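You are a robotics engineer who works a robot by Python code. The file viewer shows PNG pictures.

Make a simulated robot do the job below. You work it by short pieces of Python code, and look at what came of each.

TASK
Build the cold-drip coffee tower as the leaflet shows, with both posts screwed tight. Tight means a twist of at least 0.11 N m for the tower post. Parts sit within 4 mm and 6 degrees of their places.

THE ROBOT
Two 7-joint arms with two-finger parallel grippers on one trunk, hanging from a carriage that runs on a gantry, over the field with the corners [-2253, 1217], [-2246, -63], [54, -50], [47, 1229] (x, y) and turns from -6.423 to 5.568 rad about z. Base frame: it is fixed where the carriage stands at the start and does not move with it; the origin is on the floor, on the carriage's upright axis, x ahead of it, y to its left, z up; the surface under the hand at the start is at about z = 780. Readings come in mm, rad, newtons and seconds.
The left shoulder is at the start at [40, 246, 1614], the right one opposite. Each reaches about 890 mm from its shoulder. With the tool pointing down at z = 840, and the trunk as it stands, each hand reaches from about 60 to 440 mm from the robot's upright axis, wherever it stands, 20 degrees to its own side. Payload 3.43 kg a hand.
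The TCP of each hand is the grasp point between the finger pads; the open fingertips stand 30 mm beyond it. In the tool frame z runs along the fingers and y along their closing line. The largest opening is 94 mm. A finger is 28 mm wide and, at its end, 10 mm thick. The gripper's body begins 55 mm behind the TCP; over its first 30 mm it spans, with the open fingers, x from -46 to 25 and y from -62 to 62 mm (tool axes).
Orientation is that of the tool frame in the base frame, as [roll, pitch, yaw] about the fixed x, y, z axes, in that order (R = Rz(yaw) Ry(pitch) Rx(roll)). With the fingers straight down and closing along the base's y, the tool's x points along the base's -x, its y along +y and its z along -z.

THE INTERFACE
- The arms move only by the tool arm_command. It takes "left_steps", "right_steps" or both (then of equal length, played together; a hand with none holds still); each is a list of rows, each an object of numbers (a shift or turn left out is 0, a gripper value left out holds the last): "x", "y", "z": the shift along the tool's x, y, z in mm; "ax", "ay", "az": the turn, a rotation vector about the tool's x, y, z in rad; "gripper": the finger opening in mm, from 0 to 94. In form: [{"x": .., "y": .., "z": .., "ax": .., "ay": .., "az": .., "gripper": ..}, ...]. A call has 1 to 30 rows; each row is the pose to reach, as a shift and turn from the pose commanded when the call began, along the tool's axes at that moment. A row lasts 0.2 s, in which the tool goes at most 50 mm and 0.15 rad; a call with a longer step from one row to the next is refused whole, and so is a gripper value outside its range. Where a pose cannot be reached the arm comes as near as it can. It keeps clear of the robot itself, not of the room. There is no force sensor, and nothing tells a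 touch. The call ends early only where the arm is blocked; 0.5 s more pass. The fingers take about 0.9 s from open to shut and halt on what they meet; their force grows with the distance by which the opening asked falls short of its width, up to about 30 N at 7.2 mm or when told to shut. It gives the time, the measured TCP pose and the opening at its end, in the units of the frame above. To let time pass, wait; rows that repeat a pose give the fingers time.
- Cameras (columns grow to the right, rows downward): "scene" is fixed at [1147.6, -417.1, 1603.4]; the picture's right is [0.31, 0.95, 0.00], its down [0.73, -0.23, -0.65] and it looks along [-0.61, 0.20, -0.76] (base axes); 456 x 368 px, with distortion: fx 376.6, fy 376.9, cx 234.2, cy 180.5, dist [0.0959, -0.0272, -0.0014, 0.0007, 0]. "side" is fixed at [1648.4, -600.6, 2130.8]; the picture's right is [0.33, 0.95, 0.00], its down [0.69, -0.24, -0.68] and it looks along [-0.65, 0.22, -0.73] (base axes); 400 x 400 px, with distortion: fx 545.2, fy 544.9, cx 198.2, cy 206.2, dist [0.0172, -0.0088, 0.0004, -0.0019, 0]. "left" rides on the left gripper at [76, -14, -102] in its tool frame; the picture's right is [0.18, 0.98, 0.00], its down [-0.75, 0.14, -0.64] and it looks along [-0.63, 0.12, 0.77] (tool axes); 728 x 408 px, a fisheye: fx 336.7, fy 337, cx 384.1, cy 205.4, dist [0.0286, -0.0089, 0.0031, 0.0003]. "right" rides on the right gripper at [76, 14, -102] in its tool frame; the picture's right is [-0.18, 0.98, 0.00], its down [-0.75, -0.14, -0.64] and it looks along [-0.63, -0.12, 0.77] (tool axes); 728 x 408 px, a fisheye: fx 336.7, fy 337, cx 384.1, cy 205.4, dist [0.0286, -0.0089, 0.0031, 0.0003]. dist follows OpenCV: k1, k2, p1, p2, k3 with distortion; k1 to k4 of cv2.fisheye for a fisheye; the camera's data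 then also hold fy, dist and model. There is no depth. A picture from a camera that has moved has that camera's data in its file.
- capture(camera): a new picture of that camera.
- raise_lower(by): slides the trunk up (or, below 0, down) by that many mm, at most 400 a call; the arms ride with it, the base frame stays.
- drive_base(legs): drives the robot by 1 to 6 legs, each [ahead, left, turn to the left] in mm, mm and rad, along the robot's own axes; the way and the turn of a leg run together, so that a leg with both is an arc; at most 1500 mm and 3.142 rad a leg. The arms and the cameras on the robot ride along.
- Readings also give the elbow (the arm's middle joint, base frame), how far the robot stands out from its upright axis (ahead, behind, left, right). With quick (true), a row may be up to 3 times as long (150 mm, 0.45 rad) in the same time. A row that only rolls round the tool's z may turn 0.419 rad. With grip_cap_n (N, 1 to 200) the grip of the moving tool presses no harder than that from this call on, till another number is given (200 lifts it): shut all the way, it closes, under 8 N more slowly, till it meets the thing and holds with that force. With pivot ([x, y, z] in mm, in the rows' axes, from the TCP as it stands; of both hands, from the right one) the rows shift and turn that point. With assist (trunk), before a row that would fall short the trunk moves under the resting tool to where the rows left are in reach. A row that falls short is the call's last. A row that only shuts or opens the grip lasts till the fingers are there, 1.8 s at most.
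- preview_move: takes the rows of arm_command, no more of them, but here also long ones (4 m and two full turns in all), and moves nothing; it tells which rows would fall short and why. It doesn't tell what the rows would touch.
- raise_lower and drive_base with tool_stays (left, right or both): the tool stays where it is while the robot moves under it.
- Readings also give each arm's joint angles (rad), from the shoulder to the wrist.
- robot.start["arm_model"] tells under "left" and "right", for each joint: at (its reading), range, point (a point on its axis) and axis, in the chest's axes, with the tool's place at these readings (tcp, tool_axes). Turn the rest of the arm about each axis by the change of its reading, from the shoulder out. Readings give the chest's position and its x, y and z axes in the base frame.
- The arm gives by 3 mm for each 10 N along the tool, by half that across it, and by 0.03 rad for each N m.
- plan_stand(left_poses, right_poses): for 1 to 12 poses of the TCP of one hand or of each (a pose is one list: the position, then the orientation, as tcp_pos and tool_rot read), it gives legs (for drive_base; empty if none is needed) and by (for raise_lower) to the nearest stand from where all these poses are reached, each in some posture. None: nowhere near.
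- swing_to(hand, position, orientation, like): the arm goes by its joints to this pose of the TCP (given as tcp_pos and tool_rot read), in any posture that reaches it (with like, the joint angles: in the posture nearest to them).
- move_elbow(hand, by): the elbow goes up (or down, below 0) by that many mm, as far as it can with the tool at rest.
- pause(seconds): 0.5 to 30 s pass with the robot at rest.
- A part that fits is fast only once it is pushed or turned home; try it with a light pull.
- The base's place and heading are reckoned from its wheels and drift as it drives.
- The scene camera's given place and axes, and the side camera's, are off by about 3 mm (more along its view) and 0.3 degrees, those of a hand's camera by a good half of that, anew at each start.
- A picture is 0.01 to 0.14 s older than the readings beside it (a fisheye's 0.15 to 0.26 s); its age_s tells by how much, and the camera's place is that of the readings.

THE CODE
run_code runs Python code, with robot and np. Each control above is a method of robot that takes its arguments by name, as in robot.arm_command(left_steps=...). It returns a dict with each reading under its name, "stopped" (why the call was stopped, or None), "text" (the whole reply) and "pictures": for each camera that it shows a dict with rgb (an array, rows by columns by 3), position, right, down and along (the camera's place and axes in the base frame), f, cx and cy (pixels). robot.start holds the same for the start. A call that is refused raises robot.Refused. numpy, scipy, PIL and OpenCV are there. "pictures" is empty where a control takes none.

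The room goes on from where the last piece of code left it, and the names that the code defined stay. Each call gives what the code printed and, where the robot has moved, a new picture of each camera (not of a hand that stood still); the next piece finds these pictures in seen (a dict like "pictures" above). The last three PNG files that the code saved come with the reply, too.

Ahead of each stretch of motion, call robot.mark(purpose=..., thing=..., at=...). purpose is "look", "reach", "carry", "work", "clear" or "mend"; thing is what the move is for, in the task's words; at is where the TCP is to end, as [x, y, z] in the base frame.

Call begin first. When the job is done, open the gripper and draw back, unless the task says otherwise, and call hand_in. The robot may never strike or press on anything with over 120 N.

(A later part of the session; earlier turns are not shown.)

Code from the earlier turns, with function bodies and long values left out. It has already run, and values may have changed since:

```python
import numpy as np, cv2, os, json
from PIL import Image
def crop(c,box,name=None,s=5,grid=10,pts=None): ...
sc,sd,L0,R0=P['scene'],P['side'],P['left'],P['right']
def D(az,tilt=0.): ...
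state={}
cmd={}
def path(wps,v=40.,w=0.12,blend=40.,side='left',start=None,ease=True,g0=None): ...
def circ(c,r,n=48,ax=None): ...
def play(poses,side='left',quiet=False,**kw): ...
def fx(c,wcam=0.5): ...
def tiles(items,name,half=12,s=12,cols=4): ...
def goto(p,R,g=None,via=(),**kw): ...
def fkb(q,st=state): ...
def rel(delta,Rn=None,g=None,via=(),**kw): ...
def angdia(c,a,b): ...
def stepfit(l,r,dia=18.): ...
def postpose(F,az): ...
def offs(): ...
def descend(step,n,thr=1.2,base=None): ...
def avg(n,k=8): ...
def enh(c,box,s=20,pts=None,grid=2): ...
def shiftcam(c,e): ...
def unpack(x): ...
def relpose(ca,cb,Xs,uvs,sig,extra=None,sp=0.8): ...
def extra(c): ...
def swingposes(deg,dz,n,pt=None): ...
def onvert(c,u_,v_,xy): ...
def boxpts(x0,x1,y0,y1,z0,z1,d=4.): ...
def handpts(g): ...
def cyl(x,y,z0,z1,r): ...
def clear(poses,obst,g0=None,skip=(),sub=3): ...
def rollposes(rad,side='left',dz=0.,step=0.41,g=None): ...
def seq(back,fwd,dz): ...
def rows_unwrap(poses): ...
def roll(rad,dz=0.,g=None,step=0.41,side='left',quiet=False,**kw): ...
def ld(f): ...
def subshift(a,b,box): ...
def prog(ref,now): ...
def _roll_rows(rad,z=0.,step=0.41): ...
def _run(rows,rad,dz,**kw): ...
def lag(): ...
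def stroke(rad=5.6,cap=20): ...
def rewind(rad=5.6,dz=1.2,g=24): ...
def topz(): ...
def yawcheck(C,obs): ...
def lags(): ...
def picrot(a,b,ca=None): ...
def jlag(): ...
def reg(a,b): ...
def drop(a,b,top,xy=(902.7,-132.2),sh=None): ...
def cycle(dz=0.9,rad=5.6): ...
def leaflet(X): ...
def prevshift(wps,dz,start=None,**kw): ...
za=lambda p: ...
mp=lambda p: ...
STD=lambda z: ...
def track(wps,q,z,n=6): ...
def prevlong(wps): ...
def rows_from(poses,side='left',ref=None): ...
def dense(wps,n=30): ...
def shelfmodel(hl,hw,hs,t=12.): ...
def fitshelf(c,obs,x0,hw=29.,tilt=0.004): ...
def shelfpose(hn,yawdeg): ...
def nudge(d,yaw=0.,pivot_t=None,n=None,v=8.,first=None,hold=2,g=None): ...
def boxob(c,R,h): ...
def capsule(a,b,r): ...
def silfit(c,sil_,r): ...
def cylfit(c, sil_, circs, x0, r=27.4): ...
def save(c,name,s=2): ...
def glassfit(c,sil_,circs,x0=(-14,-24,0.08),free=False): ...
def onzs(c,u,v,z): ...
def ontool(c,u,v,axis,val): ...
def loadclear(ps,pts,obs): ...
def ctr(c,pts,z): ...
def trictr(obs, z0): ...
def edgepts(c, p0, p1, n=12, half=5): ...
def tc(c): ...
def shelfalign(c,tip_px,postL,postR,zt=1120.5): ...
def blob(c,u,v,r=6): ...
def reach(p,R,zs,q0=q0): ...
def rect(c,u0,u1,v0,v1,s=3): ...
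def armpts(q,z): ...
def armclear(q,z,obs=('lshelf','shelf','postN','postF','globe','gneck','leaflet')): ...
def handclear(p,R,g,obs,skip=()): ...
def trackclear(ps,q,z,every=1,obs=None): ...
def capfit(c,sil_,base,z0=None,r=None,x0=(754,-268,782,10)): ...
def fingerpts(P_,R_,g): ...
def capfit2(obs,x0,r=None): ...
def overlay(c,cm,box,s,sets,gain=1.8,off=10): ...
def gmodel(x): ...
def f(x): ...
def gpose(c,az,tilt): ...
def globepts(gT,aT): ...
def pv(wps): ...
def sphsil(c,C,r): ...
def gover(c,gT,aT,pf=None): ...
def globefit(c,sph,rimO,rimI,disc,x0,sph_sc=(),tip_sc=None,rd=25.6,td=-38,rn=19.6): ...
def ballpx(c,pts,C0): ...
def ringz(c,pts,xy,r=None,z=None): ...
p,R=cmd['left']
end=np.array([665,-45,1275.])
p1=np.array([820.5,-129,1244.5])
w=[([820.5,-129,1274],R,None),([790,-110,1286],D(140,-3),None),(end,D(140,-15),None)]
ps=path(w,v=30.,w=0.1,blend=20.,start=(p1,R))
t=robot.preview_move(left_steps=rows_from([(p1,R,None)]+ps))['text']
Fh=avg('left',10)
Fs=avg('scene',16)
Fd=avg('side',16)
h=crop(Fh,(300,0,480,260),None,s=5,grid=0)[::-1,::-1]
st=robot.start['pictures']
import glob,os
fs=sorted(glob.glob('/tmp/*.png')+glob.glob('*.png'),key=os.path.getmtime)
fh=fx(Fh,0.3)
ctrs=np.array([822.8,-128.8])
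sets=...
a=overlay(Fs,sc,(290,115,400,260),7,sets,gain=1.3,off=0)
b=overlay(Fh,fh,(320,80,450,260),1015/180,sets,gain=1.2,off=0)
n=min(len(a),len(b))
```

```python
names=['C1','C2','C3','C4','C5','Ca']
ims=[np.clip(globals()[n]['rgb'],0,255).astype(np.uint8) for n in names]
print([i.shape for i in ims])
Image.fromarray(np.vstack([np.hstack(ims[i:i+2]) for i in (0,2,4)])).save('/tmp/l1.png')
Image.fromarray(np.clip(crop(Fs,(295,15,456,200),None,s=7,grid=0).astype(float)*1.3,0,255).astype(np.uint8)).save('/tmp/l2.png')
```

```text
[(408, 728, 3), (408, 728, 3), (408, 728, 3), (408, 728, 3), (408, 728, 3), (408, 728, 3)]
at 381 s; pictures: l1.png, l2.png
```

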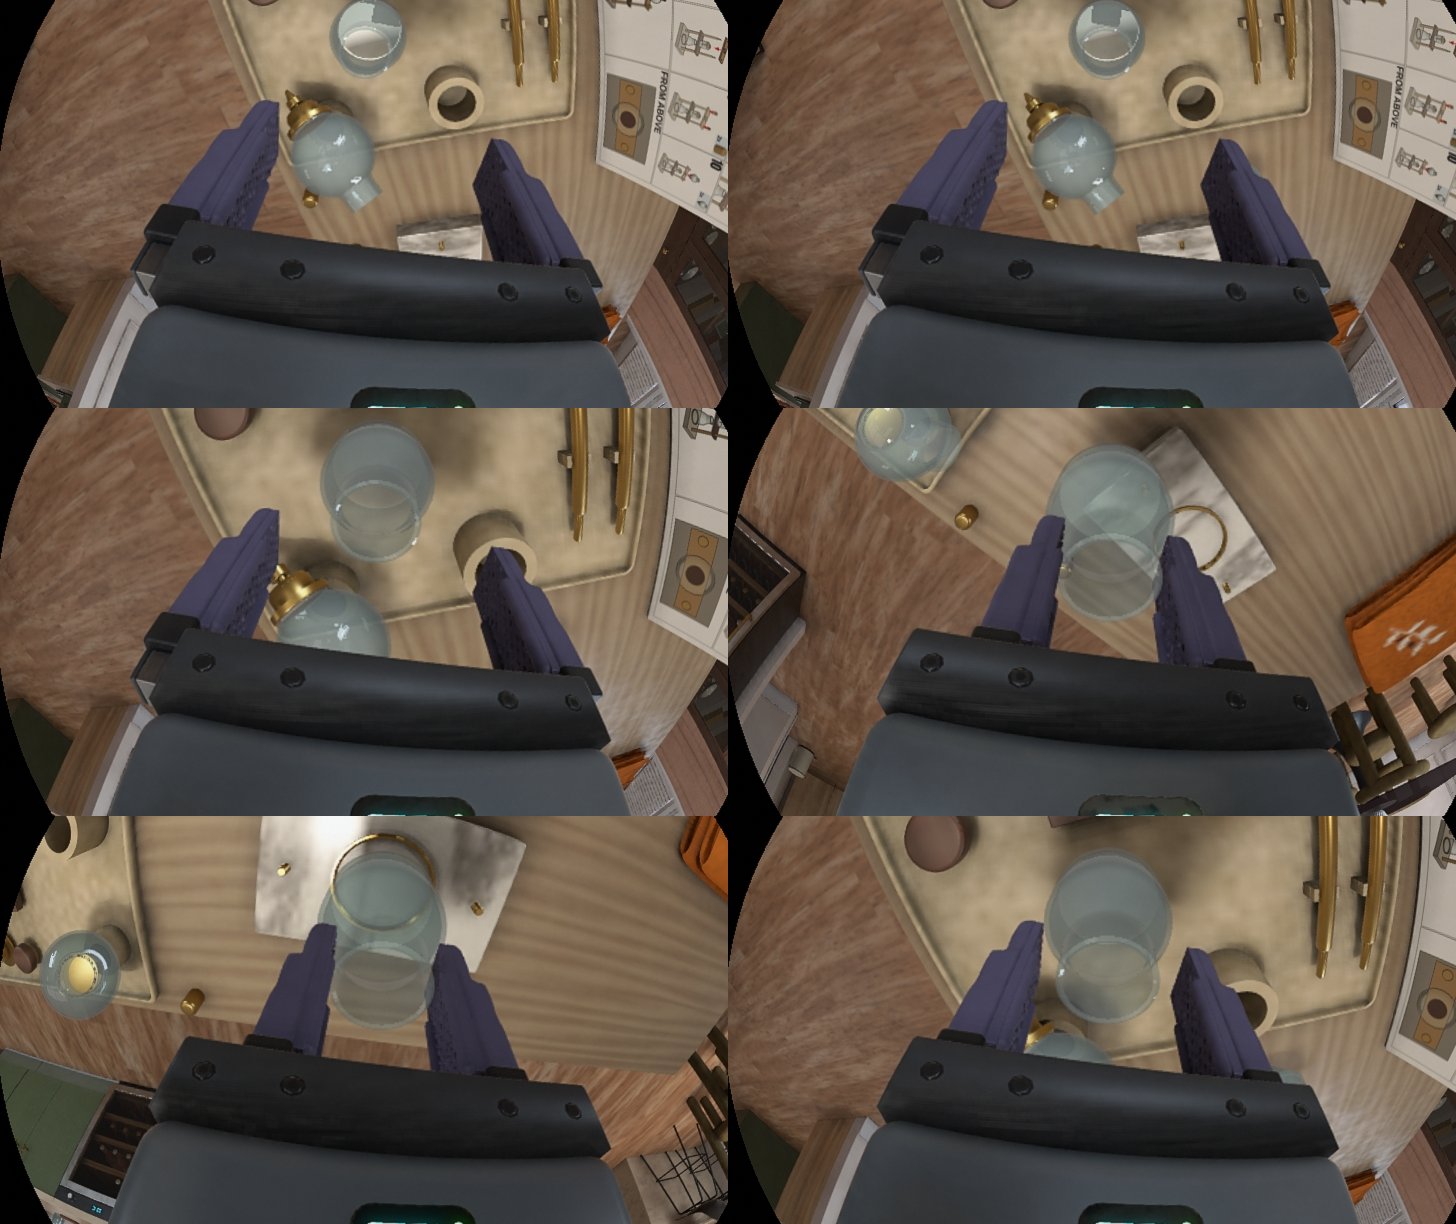

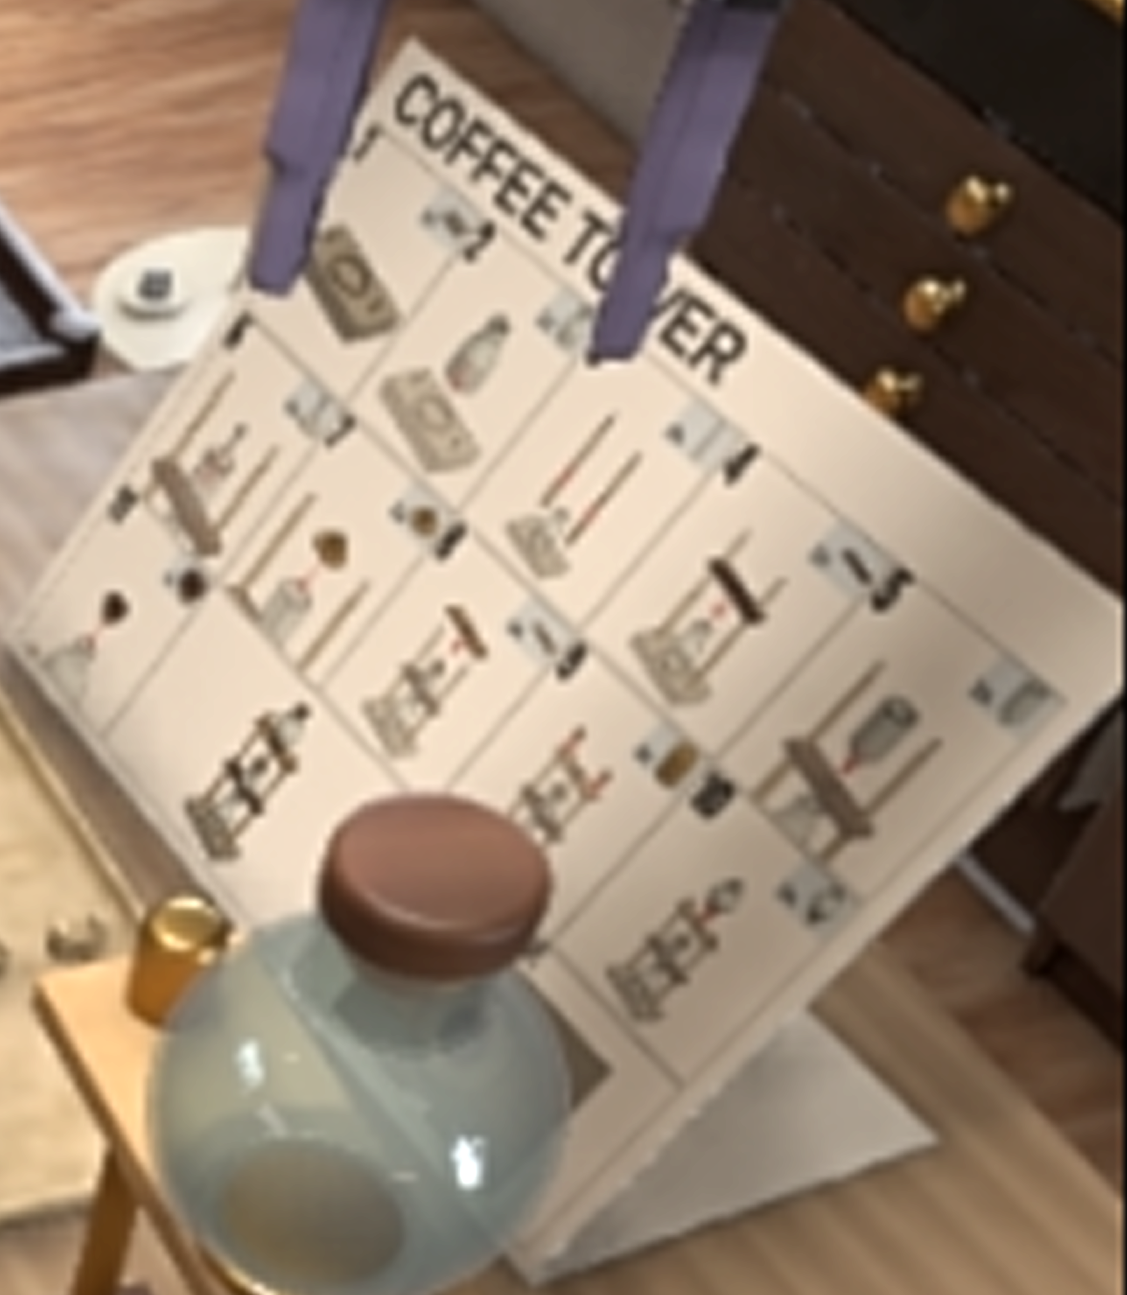

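Request:
hand_in()

```text
Handed in.
```

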